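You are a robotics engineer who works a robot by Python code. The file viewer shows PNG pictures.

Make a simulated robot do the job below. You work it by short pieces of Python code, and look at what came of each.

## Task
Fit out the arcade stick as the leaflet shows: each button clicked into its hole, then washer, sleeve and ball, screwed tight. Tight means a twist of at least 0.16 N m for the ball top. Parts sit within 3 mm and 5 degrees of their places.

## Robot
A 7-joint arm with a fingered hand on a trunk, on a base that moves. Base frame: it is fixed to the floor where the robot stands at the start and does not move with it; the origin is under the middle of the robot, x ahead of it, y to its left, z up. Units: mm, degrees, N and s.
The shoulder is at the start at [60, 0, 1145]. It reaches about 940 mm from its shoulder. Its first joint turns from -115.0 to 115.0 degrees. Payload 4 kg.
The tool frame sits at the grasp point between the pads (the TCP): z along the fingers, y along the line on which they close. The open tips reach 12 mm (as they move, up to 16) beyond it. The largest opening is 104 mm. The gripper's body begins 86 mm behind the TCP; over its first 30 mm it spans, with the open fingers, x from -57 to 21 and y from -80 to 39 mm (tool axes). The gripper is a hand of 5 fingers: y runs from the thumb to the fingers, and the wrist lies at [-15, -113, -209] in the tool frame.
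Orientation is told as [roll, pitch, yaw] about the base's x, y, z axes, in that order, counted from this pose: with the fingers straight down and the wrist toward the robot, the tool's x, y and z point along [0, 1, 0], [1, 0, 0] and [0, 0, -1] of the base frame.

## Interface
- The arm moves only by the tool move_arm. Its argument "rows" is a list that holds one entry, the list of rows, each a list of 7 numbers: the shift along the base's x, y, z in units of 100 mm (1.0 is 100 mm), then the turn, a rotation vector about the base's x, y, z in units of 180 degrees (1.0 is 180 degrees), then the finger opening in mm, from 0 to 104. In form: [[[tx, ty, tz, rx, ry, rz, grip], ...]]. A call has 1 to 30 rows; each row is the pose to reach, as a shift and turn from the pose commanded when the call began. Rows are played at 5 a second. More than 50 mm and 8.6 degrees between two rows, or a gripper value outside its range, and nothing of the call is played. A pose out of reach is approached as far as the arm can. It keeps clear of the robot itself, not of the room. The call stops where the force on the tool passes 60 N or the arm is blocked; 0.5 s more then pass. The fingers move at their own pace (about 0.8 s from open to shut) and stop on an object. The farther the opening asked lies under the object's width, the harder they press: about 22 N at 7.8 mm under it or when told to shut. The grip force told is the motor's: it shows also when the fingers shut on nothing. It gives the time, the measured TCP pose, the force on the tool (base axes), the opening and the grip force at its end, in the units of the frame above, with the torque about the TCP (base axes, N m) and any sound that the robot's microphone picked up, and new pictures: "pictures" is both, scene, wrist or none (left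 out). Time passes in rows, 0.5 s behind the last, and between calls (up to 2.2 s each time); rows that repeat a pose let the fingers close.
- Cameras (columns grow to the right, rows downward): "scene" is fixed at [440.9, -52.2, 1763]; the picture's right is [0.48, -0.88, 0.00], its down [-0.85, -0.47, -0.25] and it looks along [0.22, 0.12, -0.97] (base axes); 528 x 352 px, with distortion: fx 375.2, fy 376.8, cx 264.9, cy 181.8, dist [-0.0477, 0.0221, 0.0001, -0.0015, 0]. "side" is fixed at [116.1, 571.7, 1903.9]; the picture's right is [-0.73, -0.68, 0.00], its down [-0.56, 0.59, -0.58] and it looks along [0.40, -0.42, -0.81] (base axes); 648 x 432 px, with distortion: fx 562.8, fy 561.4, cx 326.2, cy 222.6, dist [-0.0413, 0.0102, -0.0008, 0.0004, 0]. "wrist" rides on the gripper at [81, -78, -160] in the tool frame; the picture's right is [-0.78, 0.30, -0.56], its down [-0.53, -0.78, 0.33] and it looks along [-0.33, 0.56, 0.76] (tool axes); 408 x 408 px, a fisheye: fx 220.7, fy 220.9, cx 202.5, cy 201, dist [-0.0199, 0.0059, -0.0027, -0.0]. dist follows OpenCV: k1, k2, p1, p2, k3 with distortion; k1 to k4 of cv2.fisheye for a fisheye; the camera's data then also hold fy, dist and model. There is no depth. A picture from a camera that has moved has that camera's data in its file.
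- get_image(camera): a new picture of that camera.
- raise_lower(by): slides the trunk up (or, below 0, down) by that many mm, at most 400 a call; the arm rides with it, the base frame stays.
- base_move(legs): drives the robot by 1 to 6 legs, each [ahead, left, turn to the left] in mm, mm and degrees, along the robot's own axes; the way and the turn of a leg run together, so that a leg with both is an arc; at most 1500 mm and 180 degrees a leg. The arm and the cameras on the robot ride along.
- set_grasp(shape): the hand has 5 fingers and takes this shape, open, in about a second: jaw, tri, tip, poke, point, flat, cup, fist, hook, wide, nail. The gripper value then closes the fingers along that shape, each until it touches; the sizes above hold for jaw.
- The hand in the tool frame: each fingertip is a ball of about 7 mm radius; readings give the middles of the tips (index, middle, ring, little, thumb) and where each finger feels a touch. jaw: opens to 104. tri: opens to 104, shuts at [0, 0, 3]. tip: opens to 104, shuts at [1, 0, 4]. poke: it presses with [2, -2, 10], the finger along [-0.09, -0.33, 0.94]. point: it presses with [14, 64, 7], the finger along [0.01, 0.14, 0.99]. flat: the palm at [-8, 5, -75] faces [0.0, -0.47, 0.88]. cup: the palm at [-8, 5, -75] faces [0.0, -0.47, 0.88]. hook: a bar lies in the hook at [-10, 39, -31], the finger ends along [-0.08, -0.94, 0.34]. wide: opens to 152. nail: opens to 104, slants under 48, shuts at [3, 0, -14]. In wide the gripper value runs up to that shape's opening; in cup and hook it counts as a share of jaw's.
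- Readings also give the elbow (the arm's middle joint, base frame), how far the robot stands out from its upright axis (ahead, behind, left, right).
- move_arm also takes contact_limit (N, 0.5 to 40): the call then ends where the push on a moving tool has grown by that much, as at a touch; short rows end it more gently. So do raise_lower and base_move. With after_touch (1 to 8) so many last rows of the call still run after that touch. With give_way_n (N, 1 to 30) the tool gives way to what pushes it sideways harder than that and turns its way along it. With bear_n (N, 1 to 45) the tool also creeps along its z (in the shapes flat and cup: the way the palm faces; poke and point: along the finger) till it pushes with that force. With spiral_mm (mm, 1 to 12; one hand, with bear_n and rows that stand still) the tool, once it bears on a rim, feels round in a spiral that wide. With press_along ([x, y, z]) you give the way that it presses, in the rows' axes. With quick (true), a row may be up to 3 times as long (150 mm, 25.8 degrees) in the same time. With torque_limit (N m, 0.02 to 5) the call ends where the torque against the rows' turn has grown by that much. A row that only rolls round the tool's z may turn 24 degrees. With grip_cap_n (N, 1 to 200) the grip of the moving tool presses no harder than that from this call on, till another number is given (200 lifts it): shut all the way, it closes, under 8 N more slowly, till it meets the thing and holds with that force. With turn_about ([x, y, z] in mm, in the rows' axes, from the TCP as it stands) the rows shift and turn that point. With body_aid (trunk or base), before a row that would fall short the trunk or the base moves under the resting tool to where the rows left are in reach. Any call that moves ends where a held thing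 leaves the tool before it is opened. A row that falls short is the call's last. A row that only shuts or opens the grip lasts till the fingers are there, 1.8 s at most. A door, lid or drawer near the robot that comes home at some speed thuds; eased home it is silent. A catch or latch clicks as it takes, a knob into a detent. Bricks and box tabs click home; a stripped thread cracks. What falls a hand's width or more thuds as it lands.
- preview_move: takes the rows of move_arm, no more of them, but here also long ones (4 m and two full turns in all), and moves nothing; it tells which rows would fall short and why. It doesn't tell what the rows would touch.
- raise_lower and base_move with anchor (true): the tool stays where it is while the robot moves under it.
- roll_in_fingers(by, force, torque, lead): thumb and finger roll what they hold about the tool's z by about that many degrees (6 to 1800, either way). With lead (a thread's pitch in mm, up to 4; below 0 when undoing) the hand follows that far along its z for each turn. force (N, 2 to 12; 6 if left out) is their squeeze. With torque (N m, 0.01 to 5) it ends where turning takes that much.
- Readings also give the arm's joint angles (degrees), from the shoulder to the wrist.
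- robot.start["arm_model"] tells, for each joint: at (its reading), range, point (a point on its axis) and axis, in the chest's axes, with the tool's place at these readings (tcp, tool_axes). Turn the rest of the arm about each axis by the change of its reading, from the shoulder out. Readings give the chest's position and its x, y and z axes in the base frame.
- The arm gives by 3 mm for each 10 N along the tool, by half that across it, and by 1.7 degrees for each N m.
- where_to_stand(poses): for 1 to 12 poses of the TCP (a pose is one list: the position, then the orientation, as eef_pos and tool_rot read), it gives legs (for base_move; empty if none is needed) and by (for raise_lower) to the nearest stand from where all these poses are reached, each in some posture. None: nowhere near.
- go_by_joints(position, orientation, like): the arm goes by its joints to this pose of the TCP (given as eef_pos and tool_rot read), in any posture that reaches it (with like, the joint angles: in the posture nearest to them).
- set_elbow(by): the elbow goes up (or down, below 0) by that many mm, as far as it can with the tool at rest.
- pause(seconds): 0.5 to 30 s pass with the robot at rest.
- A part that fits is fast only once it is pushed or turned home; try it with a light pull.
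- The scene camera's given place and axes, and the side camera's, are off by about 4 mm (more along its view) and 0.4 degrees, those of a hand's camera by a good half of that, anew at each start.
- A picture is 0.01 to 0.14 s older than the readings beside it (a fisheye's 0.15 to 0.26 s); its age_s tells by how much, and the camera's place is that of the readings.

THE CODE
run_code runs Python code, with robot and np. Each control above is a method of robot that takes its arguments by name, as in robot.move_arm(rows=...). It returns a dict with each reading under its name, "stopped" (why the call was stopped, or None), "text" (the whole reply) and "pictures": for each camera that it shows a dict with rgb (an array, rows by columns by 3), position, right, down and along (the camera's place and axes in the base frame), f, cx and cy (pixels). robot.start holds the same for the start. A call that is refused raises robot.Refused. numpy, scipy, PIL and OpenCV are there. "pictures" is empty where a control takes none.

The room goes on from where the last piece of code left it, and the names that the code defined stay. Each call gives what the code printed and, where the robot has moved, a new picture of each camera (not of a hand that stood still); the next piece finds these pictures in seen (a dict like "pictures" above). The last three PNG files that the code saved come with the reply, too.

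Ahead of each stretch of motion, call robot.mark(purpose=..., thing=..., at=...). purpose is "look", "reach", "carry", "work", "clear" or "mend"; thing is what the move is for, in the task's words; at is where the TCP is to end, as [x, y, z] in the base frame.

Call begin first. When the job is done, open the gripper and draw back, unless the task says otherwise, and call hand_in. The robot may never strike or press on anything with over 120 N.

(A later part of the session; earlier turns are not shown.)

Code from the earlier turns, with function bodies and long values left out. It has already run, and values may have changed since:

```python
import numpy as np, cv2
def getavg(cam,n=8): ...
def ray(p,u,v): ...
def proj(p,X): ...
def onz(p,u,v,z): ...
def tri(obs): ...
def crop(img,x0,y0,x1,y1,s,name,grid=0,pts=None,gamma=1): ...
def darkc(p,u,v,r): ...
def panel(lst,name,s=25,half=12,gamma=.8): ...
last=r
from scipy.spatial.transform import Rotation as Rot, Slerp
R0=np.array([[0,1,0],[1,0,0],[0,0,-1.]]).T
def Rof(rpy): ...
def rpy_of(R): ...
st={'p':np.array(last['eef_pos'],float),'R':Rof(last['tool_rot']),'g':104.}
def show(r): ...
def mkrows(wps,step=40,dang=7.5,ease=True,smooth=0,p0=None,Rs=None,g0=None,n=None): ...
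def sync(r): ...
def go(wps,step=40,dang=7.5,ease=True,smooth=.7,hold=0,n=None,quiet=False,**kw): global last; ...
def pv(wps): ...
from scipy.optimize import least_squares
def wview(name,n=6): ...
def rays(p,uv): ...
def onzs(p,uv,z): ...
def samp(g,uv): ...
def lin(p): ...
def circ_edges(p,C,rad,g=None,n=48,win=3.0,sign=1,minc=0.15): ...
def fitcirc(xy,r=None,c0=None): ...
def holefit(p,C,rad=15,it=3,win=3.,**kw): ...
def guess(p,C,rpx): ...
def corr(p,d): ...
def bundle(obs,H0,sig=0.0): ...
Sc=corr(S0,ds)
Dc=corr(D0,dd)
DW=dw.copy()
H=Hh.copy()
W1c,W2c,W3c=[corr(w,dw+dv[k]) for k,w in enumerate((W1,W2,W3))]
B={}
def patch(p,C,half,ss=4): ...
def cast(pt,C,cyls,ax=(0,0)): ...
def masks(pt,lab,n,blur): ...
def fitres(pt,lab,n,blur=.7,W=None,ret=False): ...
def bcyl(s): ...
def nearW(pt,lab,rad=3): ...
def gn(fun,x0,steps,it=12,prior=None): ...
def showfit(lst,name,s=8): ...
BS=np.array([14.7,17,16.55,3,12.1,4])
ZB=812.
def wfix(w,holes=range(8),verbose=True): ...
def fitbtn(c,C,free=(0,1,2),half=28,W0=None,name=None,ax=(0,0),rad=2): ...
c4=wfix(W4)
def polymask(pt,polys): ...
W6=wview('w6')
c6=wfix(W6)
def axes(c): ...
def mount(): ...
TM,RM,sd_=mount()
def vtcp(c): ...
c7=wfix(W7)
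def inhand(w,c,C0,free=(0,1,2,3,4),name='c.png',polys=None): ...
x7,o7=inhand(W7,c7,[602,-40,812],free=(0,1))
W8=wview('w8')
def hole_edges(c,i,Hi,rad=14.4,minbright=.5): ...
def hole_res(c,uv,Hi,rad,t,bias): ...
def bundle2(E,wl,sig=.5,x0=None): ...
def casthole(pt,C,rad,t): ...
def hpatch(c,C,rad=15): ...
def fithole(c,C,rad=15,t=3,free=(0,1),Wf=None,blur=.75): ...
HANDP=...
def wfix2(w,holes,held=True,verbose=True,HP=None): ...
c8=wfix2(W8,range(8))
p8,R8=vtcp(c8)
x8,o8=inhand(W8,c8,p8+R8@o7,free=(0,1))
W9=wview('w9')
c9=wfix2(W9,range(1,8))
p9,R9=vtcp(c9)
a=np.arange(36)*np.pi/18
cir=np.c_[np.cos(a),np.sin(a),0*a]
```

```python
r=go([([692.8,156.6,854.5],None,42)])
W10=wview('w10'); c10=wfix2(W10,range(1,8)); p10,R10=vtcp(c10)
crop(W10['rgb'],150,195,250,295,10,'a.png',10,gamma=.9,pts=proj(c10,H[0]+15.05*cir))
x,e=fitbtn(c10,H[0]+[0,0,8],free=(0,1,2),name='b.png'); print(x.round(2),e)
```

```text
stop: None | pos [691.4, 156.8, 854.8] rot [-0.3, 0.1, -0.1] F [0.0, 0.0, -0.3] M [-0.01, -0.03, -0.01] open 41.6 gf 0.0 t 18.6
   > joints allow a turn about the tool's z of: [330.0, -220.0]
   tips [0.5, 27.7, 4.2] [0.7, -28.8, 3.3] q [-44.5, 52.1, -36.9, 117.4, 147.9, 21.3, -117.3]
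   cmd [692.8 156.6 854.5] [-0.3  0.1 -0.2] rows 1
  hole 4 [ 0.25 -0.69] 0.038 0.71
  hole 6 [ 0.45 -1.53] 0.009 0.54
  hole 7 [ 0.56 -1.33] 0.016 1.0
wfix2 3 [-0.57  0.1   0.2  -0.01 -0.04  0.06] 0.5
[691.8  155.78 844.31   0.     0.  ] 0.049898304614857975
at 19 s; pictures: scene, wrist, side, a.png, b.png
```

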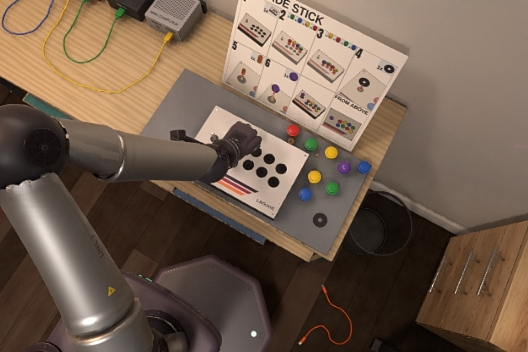

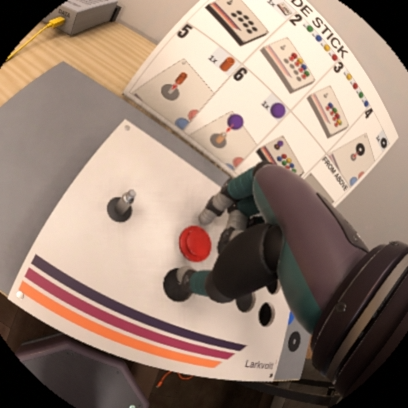

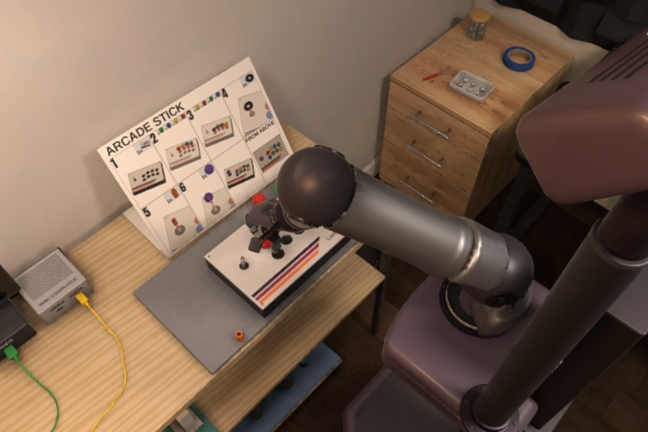

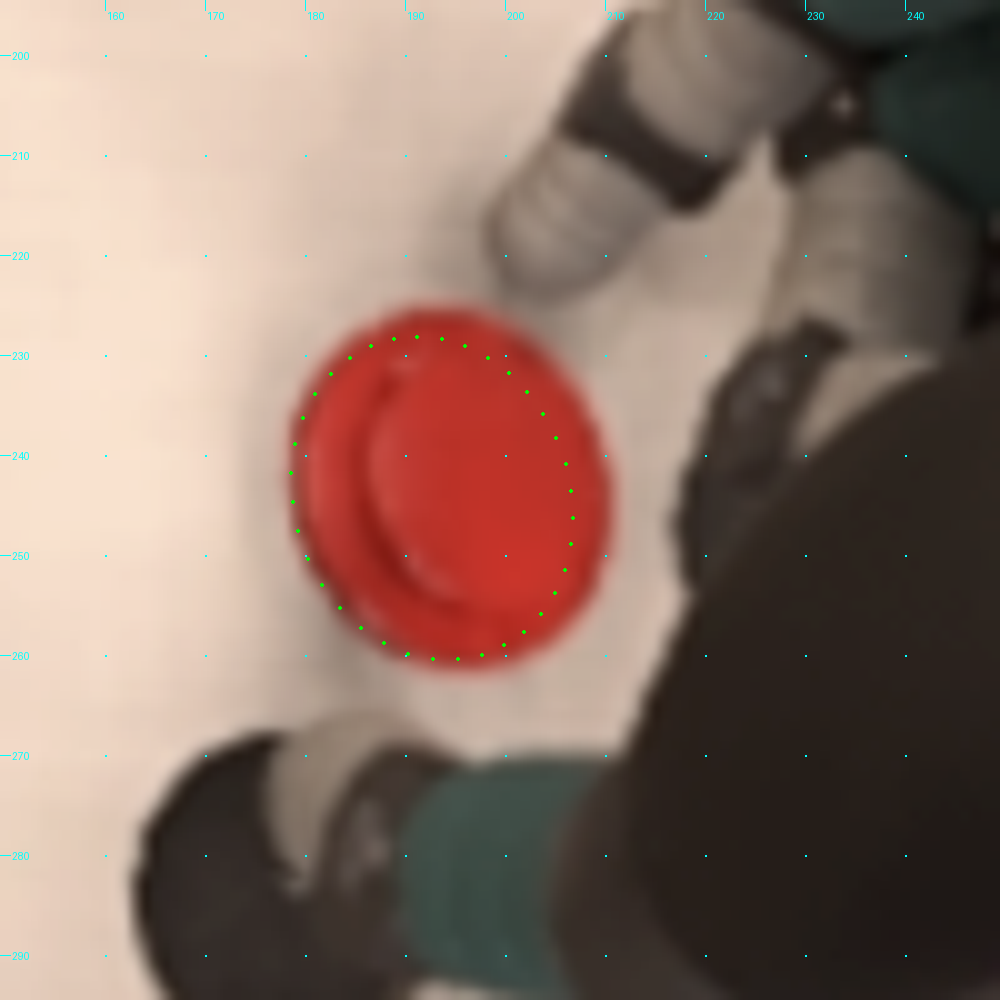

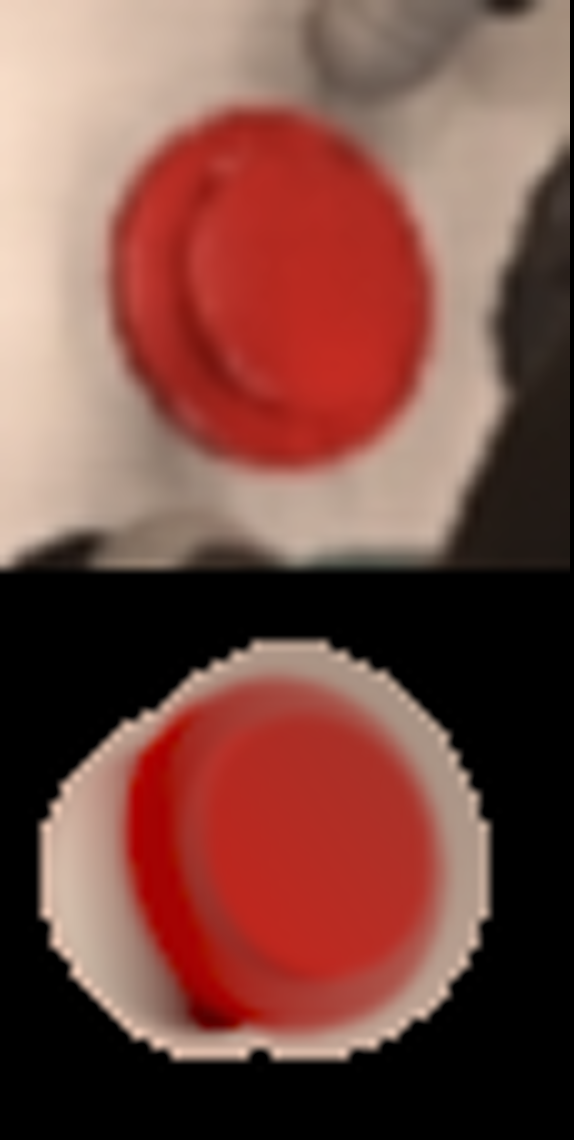

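```python
def fitseat(c,i,z0=2,free=(2,),HP=None,name=None,others=True):
    C=H[i]+[0,0,z0]; pt=patch(c,C+[0,0,3],26 if c.get('model')=='fisheye' else 10); x=C.copy(); free=list(free)
    def cy(z): return [(BS[0],-max(z[2]-H[i,2],.01),0)]+bcyl(BS)[1:]
    for rep in range(2):
        W=nearW(pt,cast(pt,x,cy(x)),3 if c.get('model')=='fisheye' else 1.5)
        if HP: W=W*polymask(pt,[HP])
        def f(y):
            z=x.copy(); z[free]=y; return fitres(pt,cast(pt,z,cy(z)),7,W=W)
        y,e=gn(f,x[free],[.3]*len(free),6); x[free]=y
    if name: showfit([(pt,fitres(pt,cast(pt,x,cy(x)),7,W=W,ret=True)[1]*W[...,None])],name,10)
    return (x-H[i]).round(2),round(e,3)
print(fitseat(c10,0),fitseat(c10,0,free=(0,1,2)))
robot.mark(purpose='work',thing='red button',at=[691.5,157,855])
r=go([([692.5,157,869],None,36),(None,None,0)],n=4,ease=False,smooth=0,hold=1)
r=go([([692.5,157,845],None,0)],step=3,ease=False,contact_limit=22)
W11=wview('w11')
crop(W11['rgb'],150,195,250,295,10,'a.png',10,gamma=.9)
```

```text
(array([0.  , 0.  , 1.86]), np.float64(0.034)) (array([-1.25,  1.81,  4.87]), np.float64(0.031))
stop: None | pos [691.5, 156.0, 868.7] rot [-0.3, 0.1, -0.1] F [0.5, -0.2, 0.1] M [0.0, -0.02, -0.03] open 19.4 gf 0.1 t 20.2
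   > joints allow a turn about the tool's z of: [330.0, -220.0]
   tips [0.6, 16.7, 4.0] [0.6, -14.5, 2.8] q [-44.3, 49.1, -36.8, 118.0, 145.6, 19.4, -116.7]
   cmd [692.5 157.  869. ] [-0.3  0.1 -0.2] rows 5
stop: stopped in row 7: the force on the tool changed by as much as was asked; the commanded pose now lies on the row's line, as far along as the tool got | pos [695.8, 157.1, 861.6] rot [-0.1, -0.6, -0.3] F [-1.1, -1.2, 3.2] M [-0.01, 0.0, 0.02] open 0.0 gf 12.2 t 22.2
   > joints allow a turn about the tool's z of: [330.0, -220.0]
   > heard: snap
   > stopped in row 7: the force on the tool changed by as much as was asked; the commanded pose now lies on the row's line, as far along as the tool got
   tips [4.5, 3.9, 4.4] [-0.4, -3.8, 3.2] q [-45.1, 51.4, -37.9, 117.5, 147.0, 21.4, -116.1]
   cmd [695.8 157.1 861.6] [-0.1 -0.6 -0.3] rows 8
at 22 s; pictures: scene, wrist, side, a.png
```

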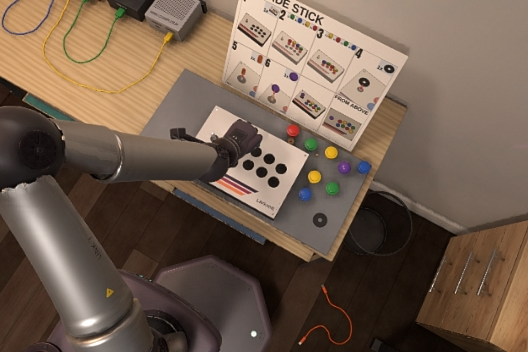

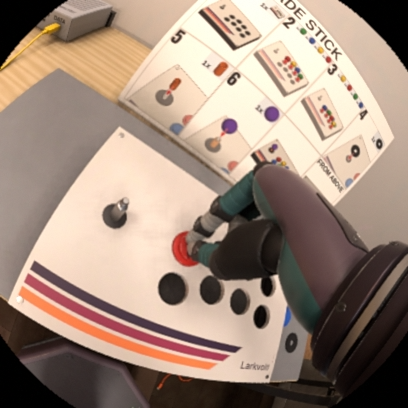

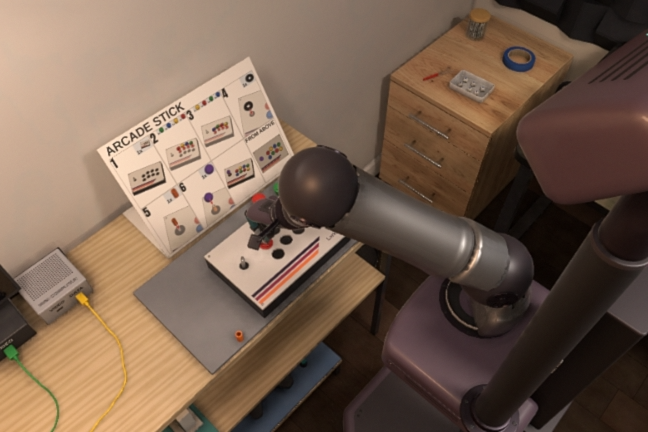

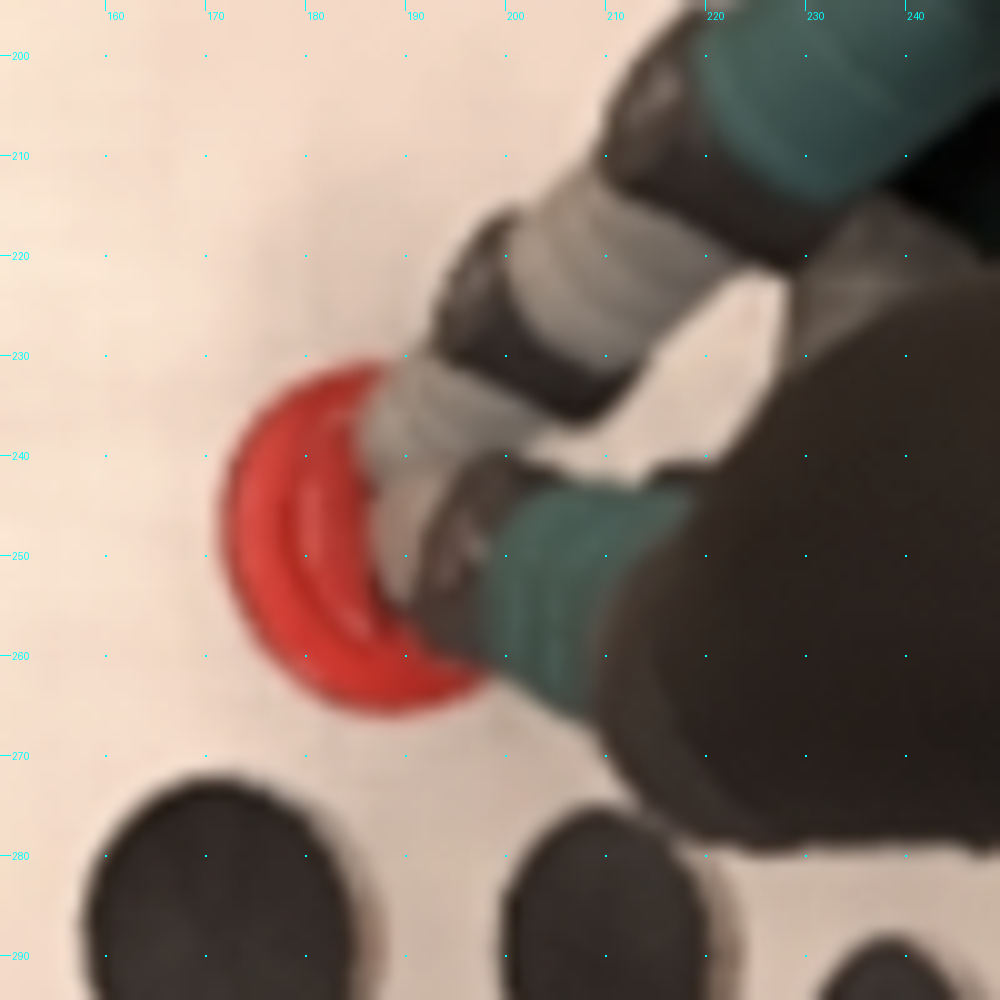

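```python
delta=np.array([-.5,2,3.3]); sh_=R0@delta
DW[:3]+=RM.T@delta; TM=TM+delta; H=H+sh_; ZB=ZB+sh_[2]
for c in (Sc,Dc,W1c,W2c,W3c,c4,c6,c7,c8,c9,c10): c['position']=c['position']+sh_
for k in B: B[k]=B[k]+sh_
oH=o7+delta; print('in hand',oH, 'H',H.round(1))
BP={}
for k in ['red1','green1','yel1','blue1','yel2','green2','blue2']:
    x,e=fitbtn(Sc,[*B[k][:2],ZB],free=(0,1),half=11,rad=1); x2,e2=fitbtn(Dc,[*B[k][:2],ZB],free=(0,1),half=14,rad=1)
    x3,e3=fitbtn(W2c,[*B[k][:2],ZB],free=(0,1),half=17,rad=1)
    print(k,x[:2].round(1),x2[:2].round(1),x3[:2].round(1),round(e,3),round(e2,3),round(e3,3)); BP[k]=x[:3].copy()
# finger outline, taken in the tool's x=0 plane
def toolpt(u,v,xt=0):
    c=dict(W6); c['position']=TM; c['right'],c['down'],c['along']=RM.T
    d=ray(c,u,v); s=(xt-TM[0])/d[0]; return (TM+d*s).round(1),round(s/220.7,2)
for nm,(u,v) in dict(itip=(205.5,217),idip=(214,206),imid=(220,199),ipip=(229,192),iprox=(240,185),imcp=(262,178),ttip=(185,275),tip_=(190,281),tteal=(199,284),tmcp=(214,287),tblack=(240,262),tbase=(270,248)).items(): print(nm,toolpt(u,v))
```

```text
in hand [ 0.15032836 -0.27301121 -1.01397833] H [[691.9 157.1 840.6]
 [706.  118.1 840.6]
 [706.   79.3 840.6]
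 [698.   40.2 840.6]
 [652.  157.  840.6]
 [666.  118.2 840.6]
 [666.   79.2 840.6]
 [658.1  40.1 840.6]]
red1 [816.1  67. ] [816.6  65.5] [814.6  66.2] 0.02 0.02 0.049
green1 [804.1   5.6] [802.9   6.7] [802.4   6.7] 0.013 0.048 0.055
yel1 [810.5 -52.4] [811.7 -53.3] [812.3 -52.4] 0.021 0.012 0.021
blue1 [ 816.5 -146.7] [ 818.1 -146.4] [ 813.6 -145.1] 0.013 0.016 0.034
yel2 [728.7 -43.6] [729.6 -43.2] [730.5 -43.6] 0.033 0.053 0.014
green2 [723.9 -97.7] [725.3 -98.8] [726.8 -99.2] 0.012 0.007 0.011
blue2 [675.6 -44.6] [675.3 -42.9] [676.8 -44. ] 0.017 0.054 0.012
itip (array([ 0. , 29. ,  7.1]), np.float64(0.95))
idip (array([ 0. , 38.5, -2.2]), np.float64(0.94))
imid (array([ 0. , 44. , -9.1]), np.float64(0.93))
ipip (array([  0. ,  46.9, -21.2]), np.float64(0.9))
iprox (array([  0. ,  48. , -35.6]), np.float64(0.86))
imcp (array([  0. ,  41.3, -62.7]), np.float64(0.77))
ttip (array([  0. , -30.7,   6.5]), np.float64(0.85))
tip_ (array([  0. , -36.6,  -5.4]), np.float64(0.79))
tteal (array([  0. , -39.5, -20. ]), np.float64(0.73))
tmcp (array([  0. , -42.3, -39.3]), np.float64(0.66))
tblack (array([  0. , -26.6, -58.4]), np.float64(0.61))
tbase (array([  0. , -21.7, -81. ]), np.float64(0.55))
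at 22 s; pictures: none, as the robot has not moved
```

```python
print([toolpt(u,v,xt)[0] for u,v,xt in [(226,237,-9),(236,222,-9.5),(233,206,-10),(252,218,-26)]])
BP={'red1':[816.2,66.3],'green1':[804.1,5.8],'yel1':[811.5,-52.6],'blue1':[817.2,-146.5],'yel2':[730,-43.6],'green2':[725.3,-98.6],'blue2':[676.4,-44.2]}
BP={k:np.array([*v,ZB]) for k,v in BP.items()}
ZM=ZB-17
def handpts(g):
    a=(g-44)/2
    ch=[[(0,29+a,4,7),(0,38.5+.8*a,-4,8),(0,44+.6*a,-11,8),(0,47+.45*a,-23,9),(0,41,-64,11)],
        [(0,-29.5-a,3,7),(0,-36.6-.8*a,-7,8),(0,-39.5-.6*a,-22,8.5),(0,-42.3-.4*a,-41,10),(0,-27,-75,17)],
        [(-9,-3.5,-42,7),(-9,14,-28,8),(-10,36,-34,9),(-12,38,-66,10)],[(-24,-7,-50,7),(-25,10,-36,8),(-27,32,-41,9),(-29,34,-70,10)],[(-37,-9,-56,7),(-39,5,-46,7),(-43,24,-51,8),(-46,26,-75,10)],
        [(81,-78,-160,25),(20,-90,-190,20)],[(-18,20,-85,25),(-15,-113,-209,45)]]
    out=[]
    for c in ch:
        c=np.array(c,float)
        for i in range(len(c)-1): out+= [c[i]+(c[i+1]-c[i])*t for t in np.linspace(0,1,5)]
    return np.array(out)
def dcyl(P,c,r,z0,z1):
    dr=np.hypot(P[:,0]-c[0],P[:,1]-c[1])-r; dz=np.maximum(z0-P[:,2],P[:,2]-z1)
    return np.hypot(np.maximum(dr,0),np.maximum(dz,0))+np.minimum(np.maximum(dr,dz),0)
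def clear(p,yaw,g,skip=(),extra={}):
    hp=handpts(g); P=np.array(p)+hp[:,:3]@Rof([0,0,yaw]).T; r=hp[:,3]; D={}
    for k,c in {**BP,**extra}.items():
        if k in skip: continue
        D[k]=(np.minimum.reduce([dcyl(P,c,a,c[2]+z0,c[2]+z1) for a,z0,z1 in bcyl(BS)])-r).min()
    if 'ball' not in skip: D['ball']=(np.linalg.norm(P-B['ball'],axis=1)-17.5-r).min()
    if 'box' not in skip:
        q=np.abs(P-[672,135.2,816])-[95.5,141,24.6]; D['box']=(np.linalg.norm(np.maximum(q,0),axis=1)+np.minimum(q.max(1),0)-r).min()
    n=np.array([-253,0,151.]);n/=np.linalg.norm(n); D['leaf']=(((P-[849.5,0,787])@n)*1+np.maximum(-102-P[:,1],0)-r).min()
    D['ring']=(dcyl(P,[793,59],9,ZM,ZM+10)-r).min(); D['peg']=(dcyl(P,[795,-20],3.5,ZM,ZM+14)-r).min()
    if 'shaft' not in skip: D['shaft']=(dcyl(P,[683.7,230.5],5,840,880)-r).min()
    k=min(D,key=D.get); return round(D[k],1),k
def scan(k,gone,g=42,z=809.6,yaws=range(-90,91,15)):
    print(k,[(y,*clear([*BP[k][:2],z],y,g,skip=[k]+gone)) for y in yaws])
np.set_printoptions(legacy='1.25',suppress=True)
scan('yel2',[]);scan('blue2',[]);scan('green2',[]); scan('blue2',['yel2']); scan('green2',['yel2','blue2'])
g0=['yel2','blue2','green2']
for k in ['blue1','green1','red1','yel1']: scan(k,g0)
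scan('green1',g0+['red1']);scan('yel1',g0+['red1','green1']);scan('red1',g0+['green1'])
```

```text
[array([ -9. ,   4.7, -22.4]), array([ -9.5,  17.4, -29.9]), array([-10. ,  38.7, -18.3]), array([-26. ,  31.6, -29. ])]
yel2 [(-90, -10.7, 'box'), (-75, -9.4, 'box'), (-60, -6.4, 'box'), (-45, -0.0, 'box'), (-30, 5.6, 'blue2'), (-15, -1.1, 'blue2'), (0, -3.8, 'blue2'), (15, -1.5, 'blue2'), (30, 4.9, 'blue2'), (45, -4.1, 'box'), (60, -11.5, 'box'), (75, -16.2, 'box'), (90, -17.0, 'box')]
blue2 [(-90, -10.1, 'box'), (-75, -8.8, 'box'), (-60, -5.8, 'box'), (-45, 0.6, 'box'), (-30, 4.2, 'yel2'), (-15, -4.0, 'yel2'), (0, -6.3, 'yel2'), (15, -4.5, 'yel2'), (30, 3.4, 'yel2'), (45, -3.5, 'box'), (60, -10.9, 'box'), (75, -15.6, 'box'), (90, -17.0, 'box')]
green2 [(-90, -2.2, 'yel2'), (-75, 1.5, 'yel2'), (-60, 9.1, 'yel2'), (-45, 13.5, 'blue2'), (-30, 7.5, 'ball'), (-15, -1.3, 'ball'), (0, -4.3, 'ball'), (15, 0.8, 'ball'), (30, 10.4, 'ball'), (45, 11.4, 'yel2'), (60, 2.0, 'yel2'), (75, -4.7, 'yel2'), (90, -5.7, 'yel2')]
blue2 [(-90, -10.1, 'box'), (-75, -8.8, 'box'), (-60, -5.8, 'box'), (-45, 0.6, 'box'), (-30, 9.0, 'box'), (-15, 18.6, 'box'), (0, 29.0, 'box'), (15, 17.3, 'box'), (30, 6.1, 'box'), (45, -3.5, 'box'), (60, -10.9, 'box'), (75, -15.6, 'box'), (90, -17.0, 'box')]
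green2 [(-90, 41.9, 'box'), (-75, 37.8, 'ball'), (-60, 28.7, 'ball'), (-45, 18.3, 'ball'), (-30, 7.5, 'ball'), (-15, -1.3, 'ball'), (0, -4.3, 'ball'), (15, 0.8, 'ball'), (30, 10.4, 'ball'), (45, 15.5, 'ball'), (60, 19.2, 'ball'), (75, 22.6, 'ball'), (90, 23.4, 'ball')]
blue1 [(-90, 4.3, 'ball'), (-75, -3.8, 'ball'), (-60, -7.9, 'ball'), (-45, -5.2, 'ball'), (-30, 2.3, 'ball'), (-15, 11.4, 'ball'), (0, 20.7, 'ball'), (15, 29.0, 'ball'), (30, 27.5, 'leaf'), (45, 24.4, 'leaf'), (60, 23.0, 'ball'), (75, 13.5, 'ball'), (90, 3.1, 'ball')]
green1 [(-90, -2.5, 'yel1'), (-75, -2.4, 'yel1'), (-60, 3.4, 'yel1'), (-45, -1.2, 'box'), (-30, -7.6, 'box'), (-15, -10.6, 'box'), (0, -11.9, 'box'), (15, -10.2, 'box'), (30, -0.5, 'box'), (45, 2.0, 'peg'), (60, -5.0, 'peg'), (75, -6.1, 'peg'), (90, -0.9, 'peg')]
red1 [(-90, 0.7, 'green1'), (-75, 7.5, 'green1'), (-60, 16.0, 'box'), (-45, 10.7, 'box'), (-30, 4.5, 'box'), (-15, 0.4, 'box'), (0, -2.1, 'ring'), (15, -2.1, 'ring'), (30, -2.1, 'ring'), (45, -0.5, 'ring'), (60, 4.6, 'ring'), (75, 2.7, 'green1'), (90, 4.0, 'green1')]
yel1 [(-90, -1.9, 'ball'), (-75, -0.6, 'peg'), (-60, -2.7, 'peg'), (-45, 2.1, 'peg'), (-30, 9.6, 'leaf'), (-15, 5.9, 'leaf'), (0, 4.6, 'leaf'), (15, 5.9, 'leaf'), (30, 6.2, 'ball'), (45, -2.3, 'ball'), (60, -7.7, 'ball'), (75, -6.6, 'ball'), (90, -2.5, 'green1')]
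green1 [(-90, -2.5, 'yel1'), (-75, -2.4, 'yel1'), (-60, 3.4, 'yel1'), (-45, -1.2, 'box'), (-30, -7.6, 'box'), (-15, -10.6, 'box'), (0, -11.9, 'box'), (15, -10.2, 'box'), (30, -0.5, 'box'), (45, 2.0, 'peg'), (60, -5.0, 'peg'), (75, -6.1, 'peg'), (90, -0.9, 'peg')]
yel1 [(-90, -1.9, 'ball'), (-75, -0.6, 'peg'), (-60, -2.7, 'peg'), (-45, 2.1, 'peg'), (-30, 9.6, 'leaf'), (-15, 5.9, 'leaf'), (0, 4.6, 'leaf'), (15, 5.9, 'leaf'), (30, 6.2, 'ball'), (45, -2.3, 'ball'), (60, -7.7, 'ball'), (75, -6.6, 'ball'), (90, 0.2, 'ball')]
red1 [(-90, 10.9, 'box'), (-75, 12.4, 'box'), (-60, 16.0, 'box'), (-45, 10.7, 'box'), (-30, 4.5, 'box'), (-15, 0.4, 'box'), (0, -2.1, 'ring'), (15, -2.1, 'ring'), (30, -2.1, 'ring'), (45, -0.5, 'ring'), (60, 4.6, 'ring'), (75, 10.4, 'ring'), (90, 16.0, 'ring')]
at 22 s; pictures: none, as the robot has not moved
```

```python
def go(wps,step=40,dang=7.5,ease=True,smooth=.7,hold=0,n=None,quiet=False,pre=[],post=[],**kw):
    """pre/post: grip values for rows that only work the fingers, before/after the path"""
    global last
    g0=pre[-1] if pre else None
    rows,p,R,g=mkrows(wps,step,dang,ease,smooth,n=n,g0=g0)
    rows=[[0.]*6+[float(x)] for x in pre]+rows+[rows[-1]]*hold+[rows[-1][:6]+[float(x)] for x in post]
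    r=robot.move_arm(rows=[rows],**kw); last=r
    st['g']=rows[-1][6]
    if 'bear_n' in kw or 'give_way_n' in kw: sync(r)
    elif r.get('stopped'):
        P=st['p']+100*np.array([[0,0,0]]+[x[:3] for x in rows]); T=np.linspace(0,len(P)-1,400)
        Q=np.stack([np.interp(T,np.arange(len(P)),P[:,k]) for k in range(3)],1)
        k=np.argmin(np.linalg.norm(Q-r['eef_pos'],axis=1)); st['p']=Q[k]
        RV=np.array([[0,0,0]]+[x[3:6] for x in rows]); rv=[np.interp(T[k],np.arange(len(P)),RV[:,j]) for j in range(3)]
        st['R']=Rot.from_rotvec(np.pi*np.array(rv)).as_matrix()@st['R']
    else: st['p']=p; st['R']=R
    if not quiet: show(r); print('   cmd',st['p'].round(1),rpy_of(st['R']).round(1),'rows',len(rows))
    return r
def pvq(wps):
    rows,_,_,_=mkrows(wps,step=60,dang=12,ease=False)
    t=robot.preview_move(rows=[rows])['text'].split('\n')[0]; print('preview:',t); return 'every row' in t
st['p']=np.array([692.5,157,861.6]); st['R']=Rof([-.3,.1,-.15])
filled=[0]
def empty(): return [i for i in range(8) if i not in filled]
OPENP=[(174,272),(182,264),(196,266),(210,268),(215,250),(216,236),(222,222),(212,226),(200,226),(196,216),(204,200),(224,178),(252,158),(270,156),(408,150),(408,408),(300,408),(283,300),(276,284),(250,298),(222,307),(204,300),(180,294),(174,282)]
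def hover(k,yaw,via=[],z=836,g=42):
    robot.mark(purpose='reach',thing=k[:-1].replace('yel','yellow')+' button',at=[float(v) for v in (*BP[k][:2].round(),810)])
    p=st['p']; t=BP[k]
    wps=[([p[0],p[1],884],None,None if st['g']>10 else 12)]+via+[([t[0],t[1],884],[0,0,yaw],g),([t[0],t[1],z],None,g)]
    if not pvq(wps): return
    go(wps,smooth=.6)
    return look_btn(k)
def look_btn(k):
    w=wview(k); c=wfix2(w,empty(),HP=OPENP); p,R=vtcp(c)
    x,e=fitbtn(c,BP[k],free=(0,1),name='b.png',W0=lambda pt:polymask(pt,[OPENP]),half=26)
    print('btn',x[:3].round(1),round(e,3),'plan',BP[k].round(1),'vtcp',p.round(1),rpy_of(R).round(2),'raw',vtcp(corr(w,DW))[0].round(1),'eef',w['tcp'],'cmd',st['p'].round(1))
    crop(w['rgb'],60,90,300,330,4,'a.png',20,gamma=.9)
    return w,c,p,x[:3]
hv=hover('yel2',-30)
Sn=getavg('scene',6); 
def like(c,p): q=dict(c); q['rgb']=p['rgb']; q['rgbf']=p['rgbf']; return q
print(fitseat(hv[1],0),fitseat(hv[1],0,free=(0,1,2),name='c.png'))
```

```text
preview: every row is in reach
stop: None | pos [733.2, -42.2, 836.4] rot [0.4, -0.8, -29.8] F [-0.4, 0.6, 0.0] M [0.0, 0.02, -0.03] open 41.7 gf 0.1 t 24.4
   > joints allow a turn about the tool's z of: [330.0, -220.0]
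   tips [-0.9, 27.1, 4.0] [0.2, -27.6, 2.5] q [-22.3, 59.1, -38.6, 108.8, 145.3, 16.9, -103.9]
   cmd [730.  -43.6 836. ] [  0.   0. -30.] rows 8
  hole 2 [-0.31  0.09] 0.027 1.0
  hole 3 [-0.35  0.14] 0.022 1.0
  hole 6 [-0.57  0.09] 0.025 1.0
  hole 7 [-0.57  0.3 ] 0.021 1.0
wfix2 4 [-0.07 -0.23  0.33  0.03  0.01 -0.  ] 1.6
btn [729.1 -41.7 808.7] 0.056 plan [730.  -43.6 808.7] vtcp [731.7 -43.5 836. ] [  0.3   -0.94 -30.01] raw [731.3 -43.4 836.1] eef [733.2 -42.2 836.4] cmd [730.  -43.6 836. ]
Traceback (most recent call last):
  File "code29", line 43, in <module>
    print(fitseat(hv[1],0),fitseat(hv[1],0,free=(0,1,2),name='c.png'))
          ~~~~~~~^^^^^^^^^
  File "code26", line 3, in fitseat
    C=H[i]+[0,0,z0]; pt=patch(c,C+[0,0,3],26 if c.get('model')=='fisheye' else 10); x=C.copy(); free=list(free)
                        ~~~~~^^^^^^^^^^^^^^^^^^^^^^^^^^^^^^^^^^^^^^^^^^^^^^^^^^^^^
  File "code13", line 8, in patch
    X,Y=np.meshgrid(xs,ys); d=rays(p,np.c_[X.ravel(),Y.ravel()])
                              ~~~~^^^^^^^^^^^^^^^^^^^^^^^^^^^^^^
  File "code9", line 16, in rays
    if p.get('model')=='fisheye': xy=cv2.fisheye.undistortPoints(pt,K,np.array(p['dist'],float))[:,0]
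                                     ~~~~~~~~~~~~~~~~~~~~~~~~~~~~~~~~~~~~~~~~~~~~~~~~~~~~~~~~~~~^^^^^
TypeError: 'NoneType' object is not subscriptable
at 24 s; pictures: scene, wrist, side, b.png, a.png
```

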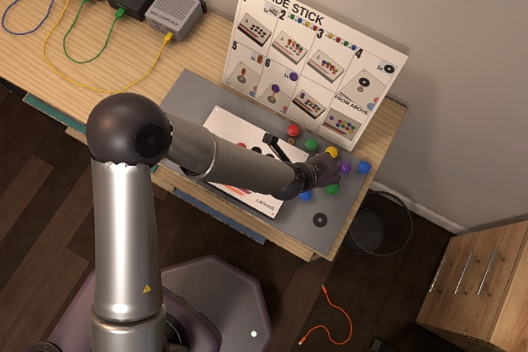

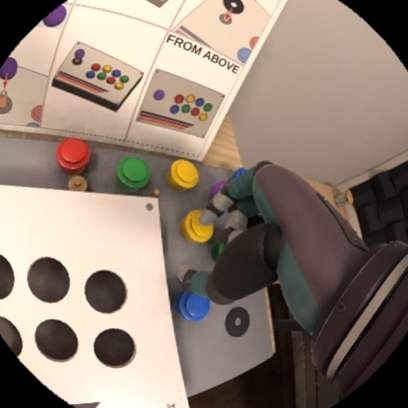

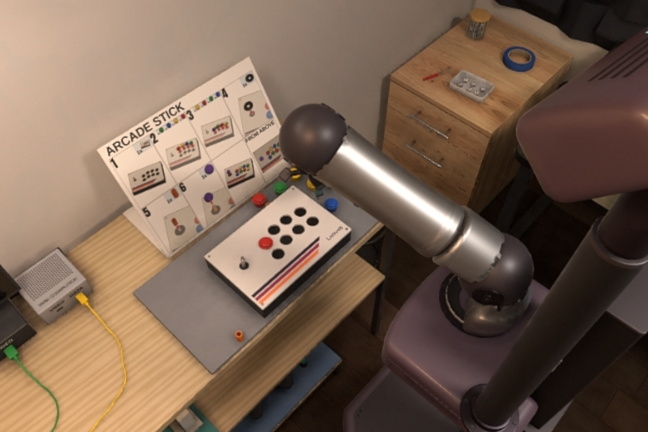

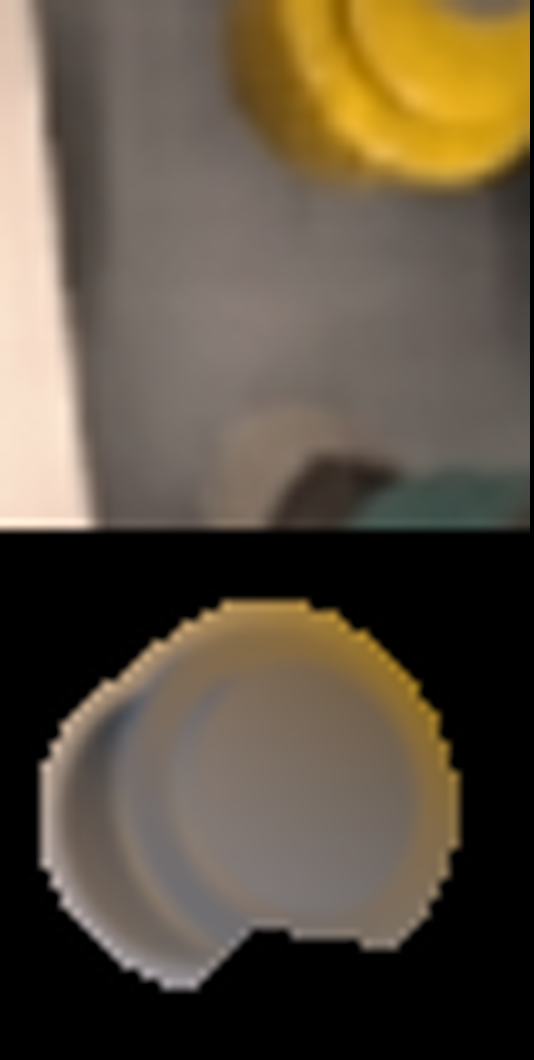

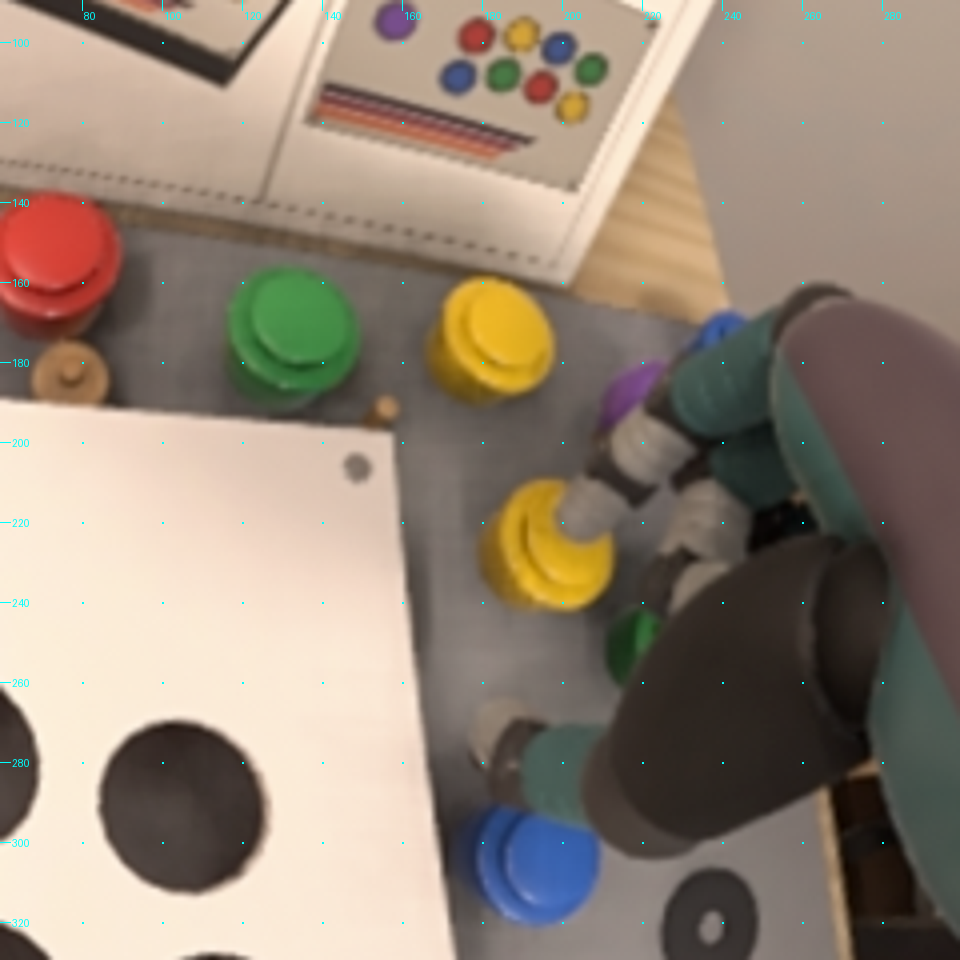

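```python
w,c,p,_=hv
for nm,(u,v) in dict(yel2=(197.5,225),blue2=(194,304),yel1=(183.5,173),green1=(133,172.5),red1=(73,153),green2=(222,252)).items():
    print(nm,onz(c,u,v,ZB+3).round(1),BP[nm].round(1),proj(c,BP[nm]+[0,0,3]).round(1))
print(onz(c,237,320,ZM+1),B['washer'])
crop(w['rgb'],0,90,300,370,4,'a.png',20,gamma=.9,pts=proj(c,np.array([v+[0,0,3] for v in BP.values()])))
Dn=getavg('side',6)
crop(Dn['rgb'],245,135,380,240,8,'b.png',10,gamma=.8)
crop(Sn['rgb'],275,115,380,235,8,'c.png',10,gamma=.8)
print(last['text'])
```

```text
yel2 [753.9 -59.8 811.7] [730.  -43.6 808.7] [186.7 248.9]
blue2 [676.8 -43.2 811.7] [676.4 -44.2 808.7] [195.  304.2]
yel1 [811.4 -50.9 811.7] [811.5 -52.6 808.7] [184.9 173.1]
green1 [803.6   6.1 811.7] [804.1   5.8 808.7] [133.3 172.1]
red1 [816.3  66.1 811.7] [816.2  66.3 808.7] [ 72.8 153. ]
green2 [724.4 -86.1 811.7] [725.3 -98.6 808.7] [230.7 250.4]
[ 642.3112262  -108.85828017  792.7       ] [ 639.32467951 -108.8959023   793.43630174]
clock: 24.4
eef_pos: [733.2, -42.2, 836.4]
tool_rot: [0.4, -0.8, -29.8]
contact_force: [-0.4, 0.6, 0.0]
moment: [0.0, 0.02, -0.03]
opening: 41.7
grip_force: 0.1
shape: tip
fingertips: [[-0.9, 27.1, 4.0], [-9.0, -4.2, -47.5], [-24.3, -6.7, -54.9], [-36.4, -7.9, -61.6], [0.2, -27.6, 2.5]]
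joint angles: [-22.3, 59.1, -38.6, 108.8, 145.3, 16.9, -103.9]
elbow: [509.8, 175.1, 1322.8]
joints allow a turn about the tool's z of: [330.0, -220.0]
trunk travel left (down, up): [-725.0, 265.0]
robot x, y, heading: [170.8, 60.6, 0.3]
stands out: [610.0, 276.0, 276.0, 276.0]
chest position: [173.9, 61.9, 1144.0]
chest axes: [[1.0, 0.0055, -0.0017], [-0.0055, 1.0, -0.0009], [0.0017, 0.0009, 1.0]]
at 24 s; pictures: a.png, b.png, c.png
```

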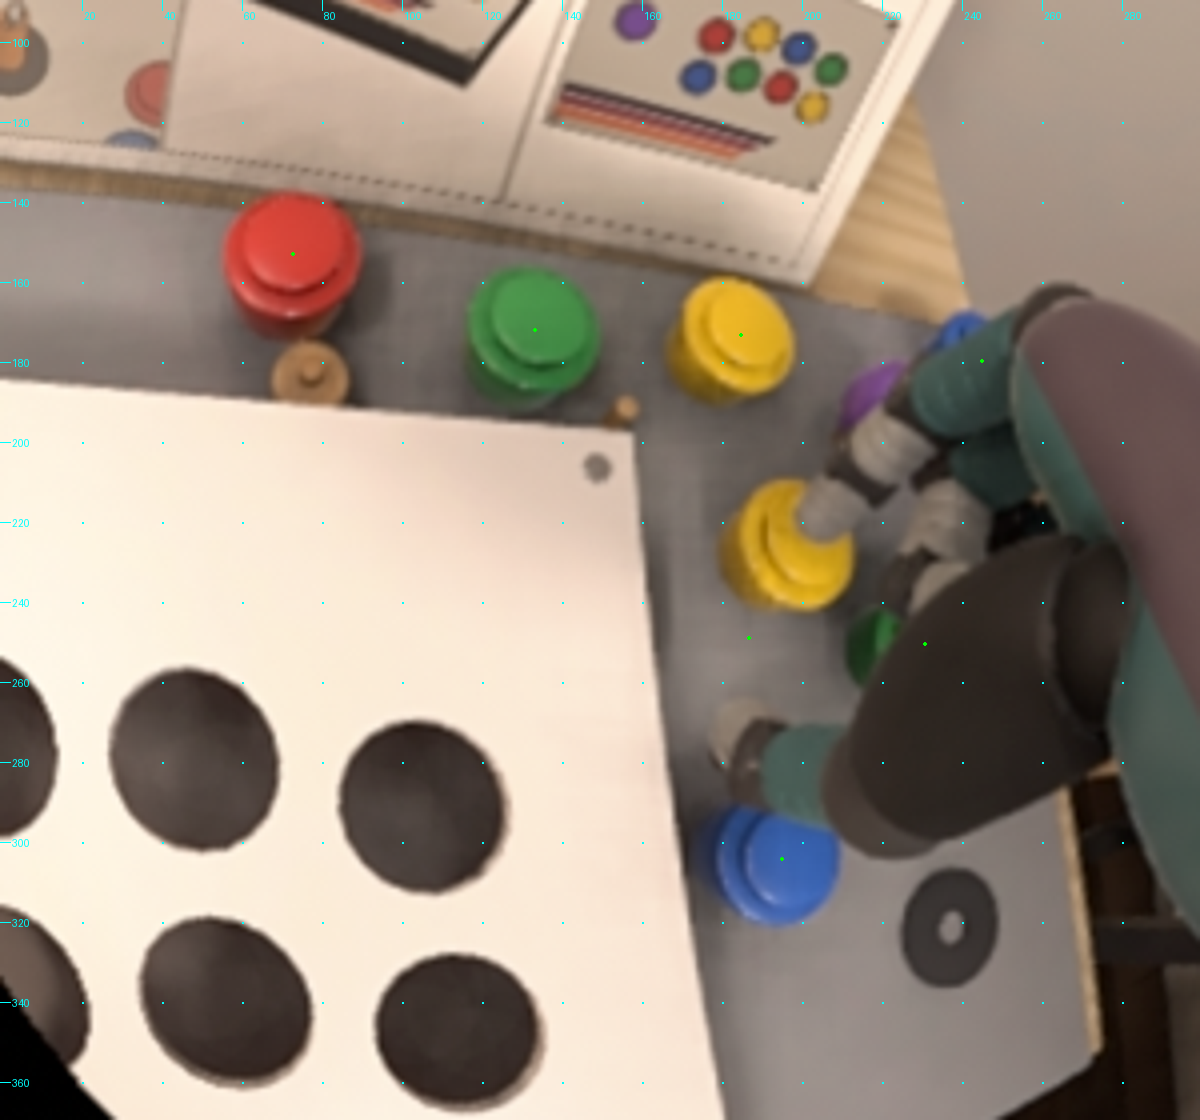

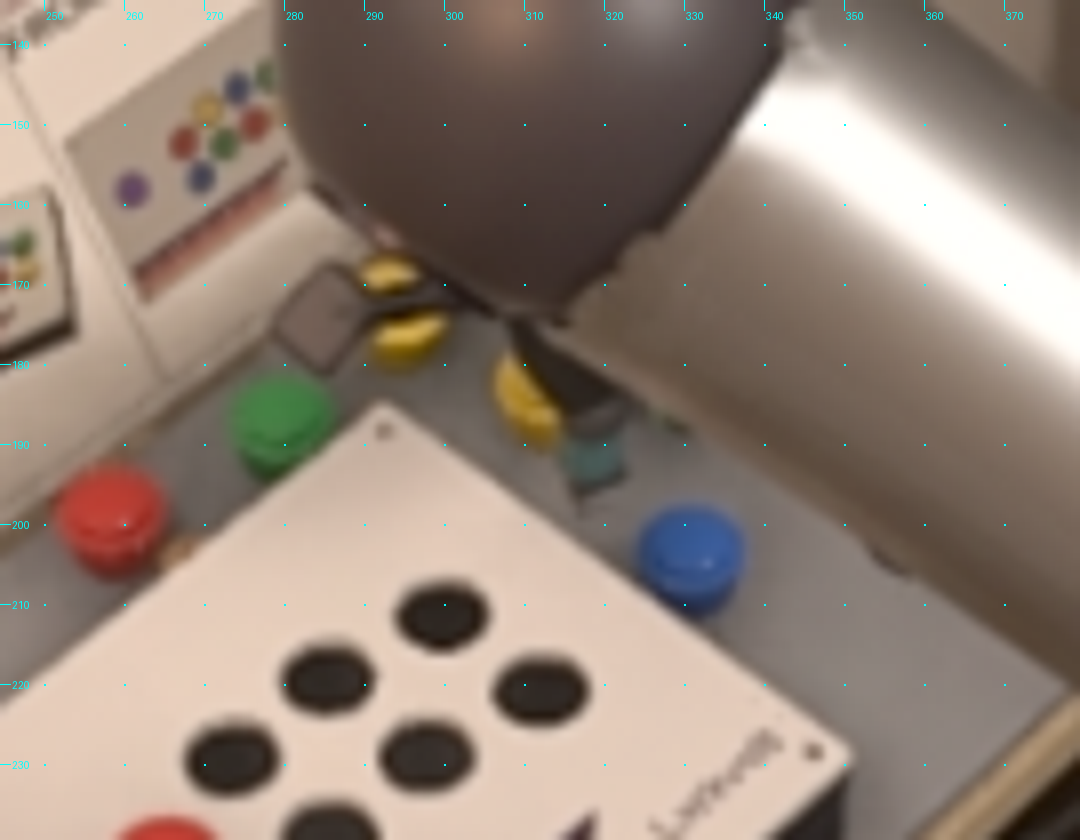

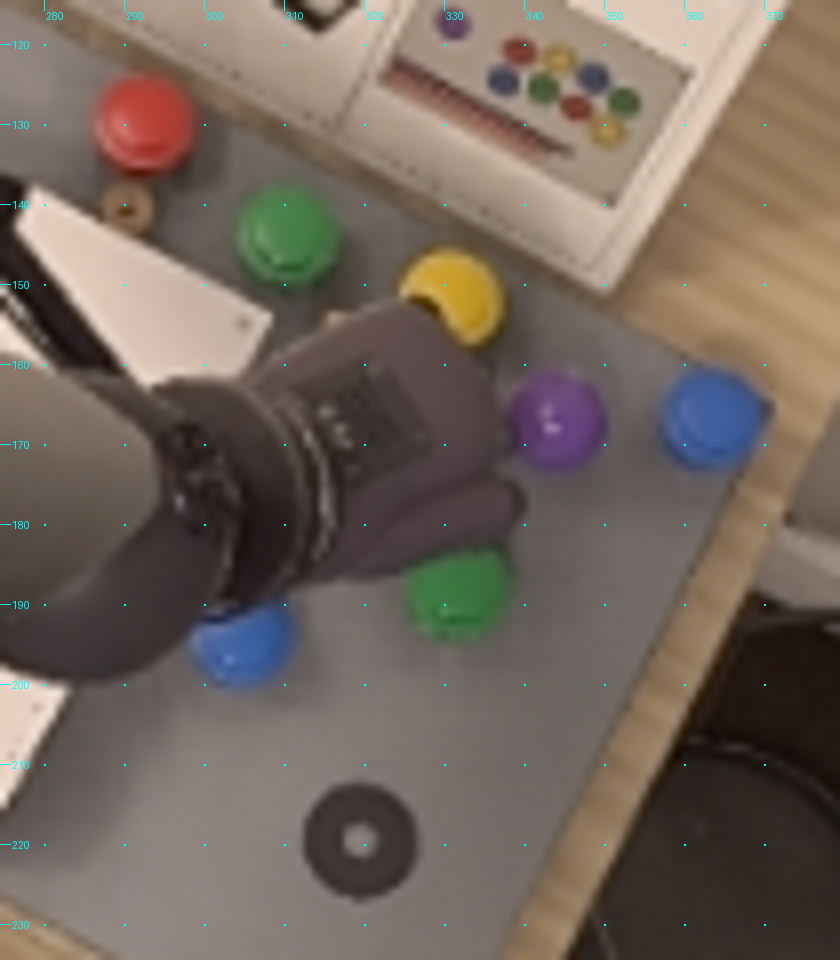

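```python
OPENP=[(174,272),(182,262),(196,264),(210,268),(215,250),(216,236),(222,222),(214,224),(206,228),(199,225),(196,216),(204,200),(224,178),(252,158),(270,156),(408,150),(408,408),(300,408),(283,300),(276,284),(250,298),(222,307),(204,300),(180,294),(174,282)]
x,e=fitbtn(c,[754,-60,ZB],free=(0,1),name='b.png',W0=lambda pt:polymask(pt,[OPENP]),half=26); print(x,e)
x2,e=fitbtn(c,[754,-60,ZB],free=(0,1,2,3,4),W0=lambda pt:polymask(pt,[OPENP]),half=26); print(x2,e)
BP['yel2']=x[:3].copy()
for k in ('yel1','green1','red1','blue2'):
    xx,e=fitbtn(c,BP[k],free=(0,1),W0=lambda pt:polymask(pt,[OPENP]),half=28); print(k,xx[:2].round(1),BP[k].round(1),round(e,3))
print(proj(Dc,BP['yel2']+[0,0,3]))
scan('yel2',[],yaws=range(-100,60,10))
print(fitseat(like(Dc,Dn),0,name='c.png'))
```

```text
[754.21237555 -62.40964649 808.7          0.           0.        ] 0.01796999187867207
[754.23726622 -62.5099185  808.69698391  -0.30697642  -3.30638376] 0.01736880099719538
yel1 [812.2 -52.6] [811.5 -52.6 808.7] 0.018
green1 [805.    5.9] [804.1   5.8 808.7] 0.03
red1 [816.8  66.8] [816.2  66.3 808.7] 0.03
blue2 [676.6 -44.2] [676.4 -44.2 808.7] 0.028
[313.11973522 182.11264825]
yel2 [(-100, -1.9, 'green2'), (-90, 4.5, 'green2'), (-80, 2.4, 'ball'), (-70, -4.7, 'ball'), (-60, -11.3, 'ball'), (-50, -15.3, 'ball'), (-40, -13.5, 'ball'), (-30, -7.6, 'ball'), (-20, -0.6, 'ball'), (-10, 1.3, 'yel1'), (0, -2.5, 'yel1'), (10, -3.7, 'yel1'), (20, -2.4, 'yel1'), (30, -4.2, 'green2'), (40, -7.6, 'green2'), (50, -7.6, 'green2')]
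(array([0.  , 0.  , 1.15]), 0.017)
at 24 s; pictures: b.png, c.png
```

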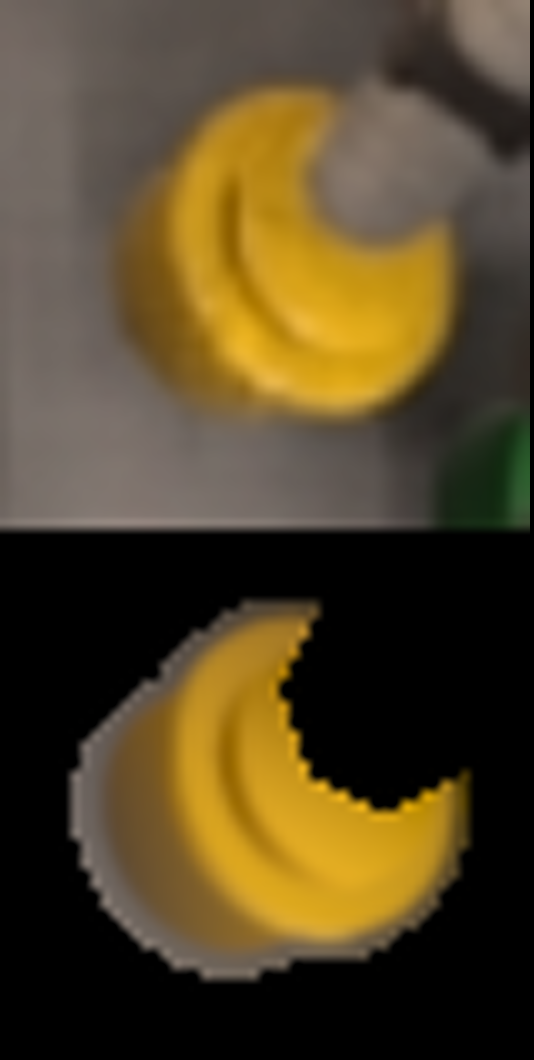

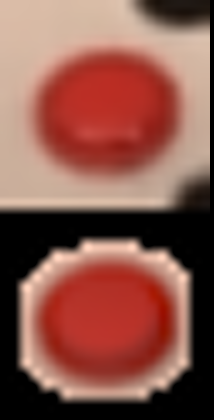

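```python
BP['yel1'][:2]=[812,-52.6];BP['green1'][:2]=[804.7,5.9];BP['red1'][:2]=[816.6,66.6];BP['blue2'][:2]=[676.6,-44.2]
Y=range(-100,100,10)
scan('blue2',[],yaws=Y);scan('green2',['blue2'],yaws=Y);scan('yel2',['blue2','green2'],yaws=Y);scan('yel1',['blue2','green2'],yaws=Y)
```

```text
blue2 [(-100, -9.5, 'box'), (-90, -10.1, 'box'), (-80, -9.5, 'box'), (-70, -8.6, 'box'), (-60, -5.8, 'box'), (-50, -1.8, 'box'), (-40, 3.2, 'box'), (-30, 9.0, 'box'), (-20, 14.3, 'yel2'), (-10, 13.8, 'yel2'), (0, 15.9, 'yel2'), (10, 20.2, 'yel2'), (20, 13.5, 'box'), (30, 6.1, 'box'), (40, -0.5, 'box'), (50, -6.3, 'box'), (60, -10.9, 'box'), (70, -14.3, 'box'), (80, -16.4, 'box'), (90, -17.0, 'box')]
green2 [(-100, -0.7, 'yel2'), (-90, 4.9, 'yel2'), (-80, 10.7, 'yel2'), (-70, 16.2, 'yel2'), (-60, 21.2, 'yel2'), (-50, 21.9, 'ball'), (-40, 14.7, 'ball'), (-30, 7.5, 'ball'), (-20, 1.2, 'ball'), (-10, -3.2, 'ball'), (0, -4.3, 'ball'), (10, -1.7, 'ball'), (20, -0.1, 'yel2'), (30, -5.8, 'yel2'), (40, -8.4, 'yel2'), (50, -9.9, 'yel2'), (60, -9.4, 'yel2'), (70, -7.2, 'yel2'), (80, -1.9, 'yel2'), (90, 4.5, 'yel2')]
yel2 [(-100, 7.3, 'box'), (-90, 6.7, 'box'), (-80, 2.4, 'ball'), (-70, -4.7, 'ball'), (-60, -11.3, 'ball'), (-50, -15.3, 'ball'), (-40, -13.5, 'ball'), (-30, -7.6, 'ball'), (-20, -0.6, 'ball'), (-10, 1.6, 'yel1'), (0, -2.2, 'yel1'), (10, -3.3, 'yel1'), (20, -2.0, 'yel1'), (30, 2.0, 'yel1'), (40, 7.6, 'yel1'), (50, 10.9, 'peg'), (60, 10.1, 'box'), (70, 4.1, 'box'), (80, 1.8, 'box'), (90, 1.1, 'box')]
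yel1 [(-100, -8.3, 'ball'), (-90, -1.5, 'ball'), (-80, 0.3, 'green1'), (-70, -1.8, 'peg'), (-60, -2.6, 'peg'), (-50, -0.2, 'peg'), (-40, 4.3, 'peg'), (-30, 9.1, 'leaf'), (-20, 6.4, 'leaf'), (-10, 4.1, 'yel2'), (0, 1.0, 'yel2'), (10, -0.0, 'yel2'), (20, 1.1, 'yel2'), (30, 4.4, 'yel2'), (40, 0.2, 'ball'), (50, -4.7, 'ball'), (60, -7.6, 'ball'), (70, -7.5, 'ball'), (80, -4.4, 'ball'), (90, -2.5, 'green1')]
at 24 s; pictures: none, as the robot has not moved
```

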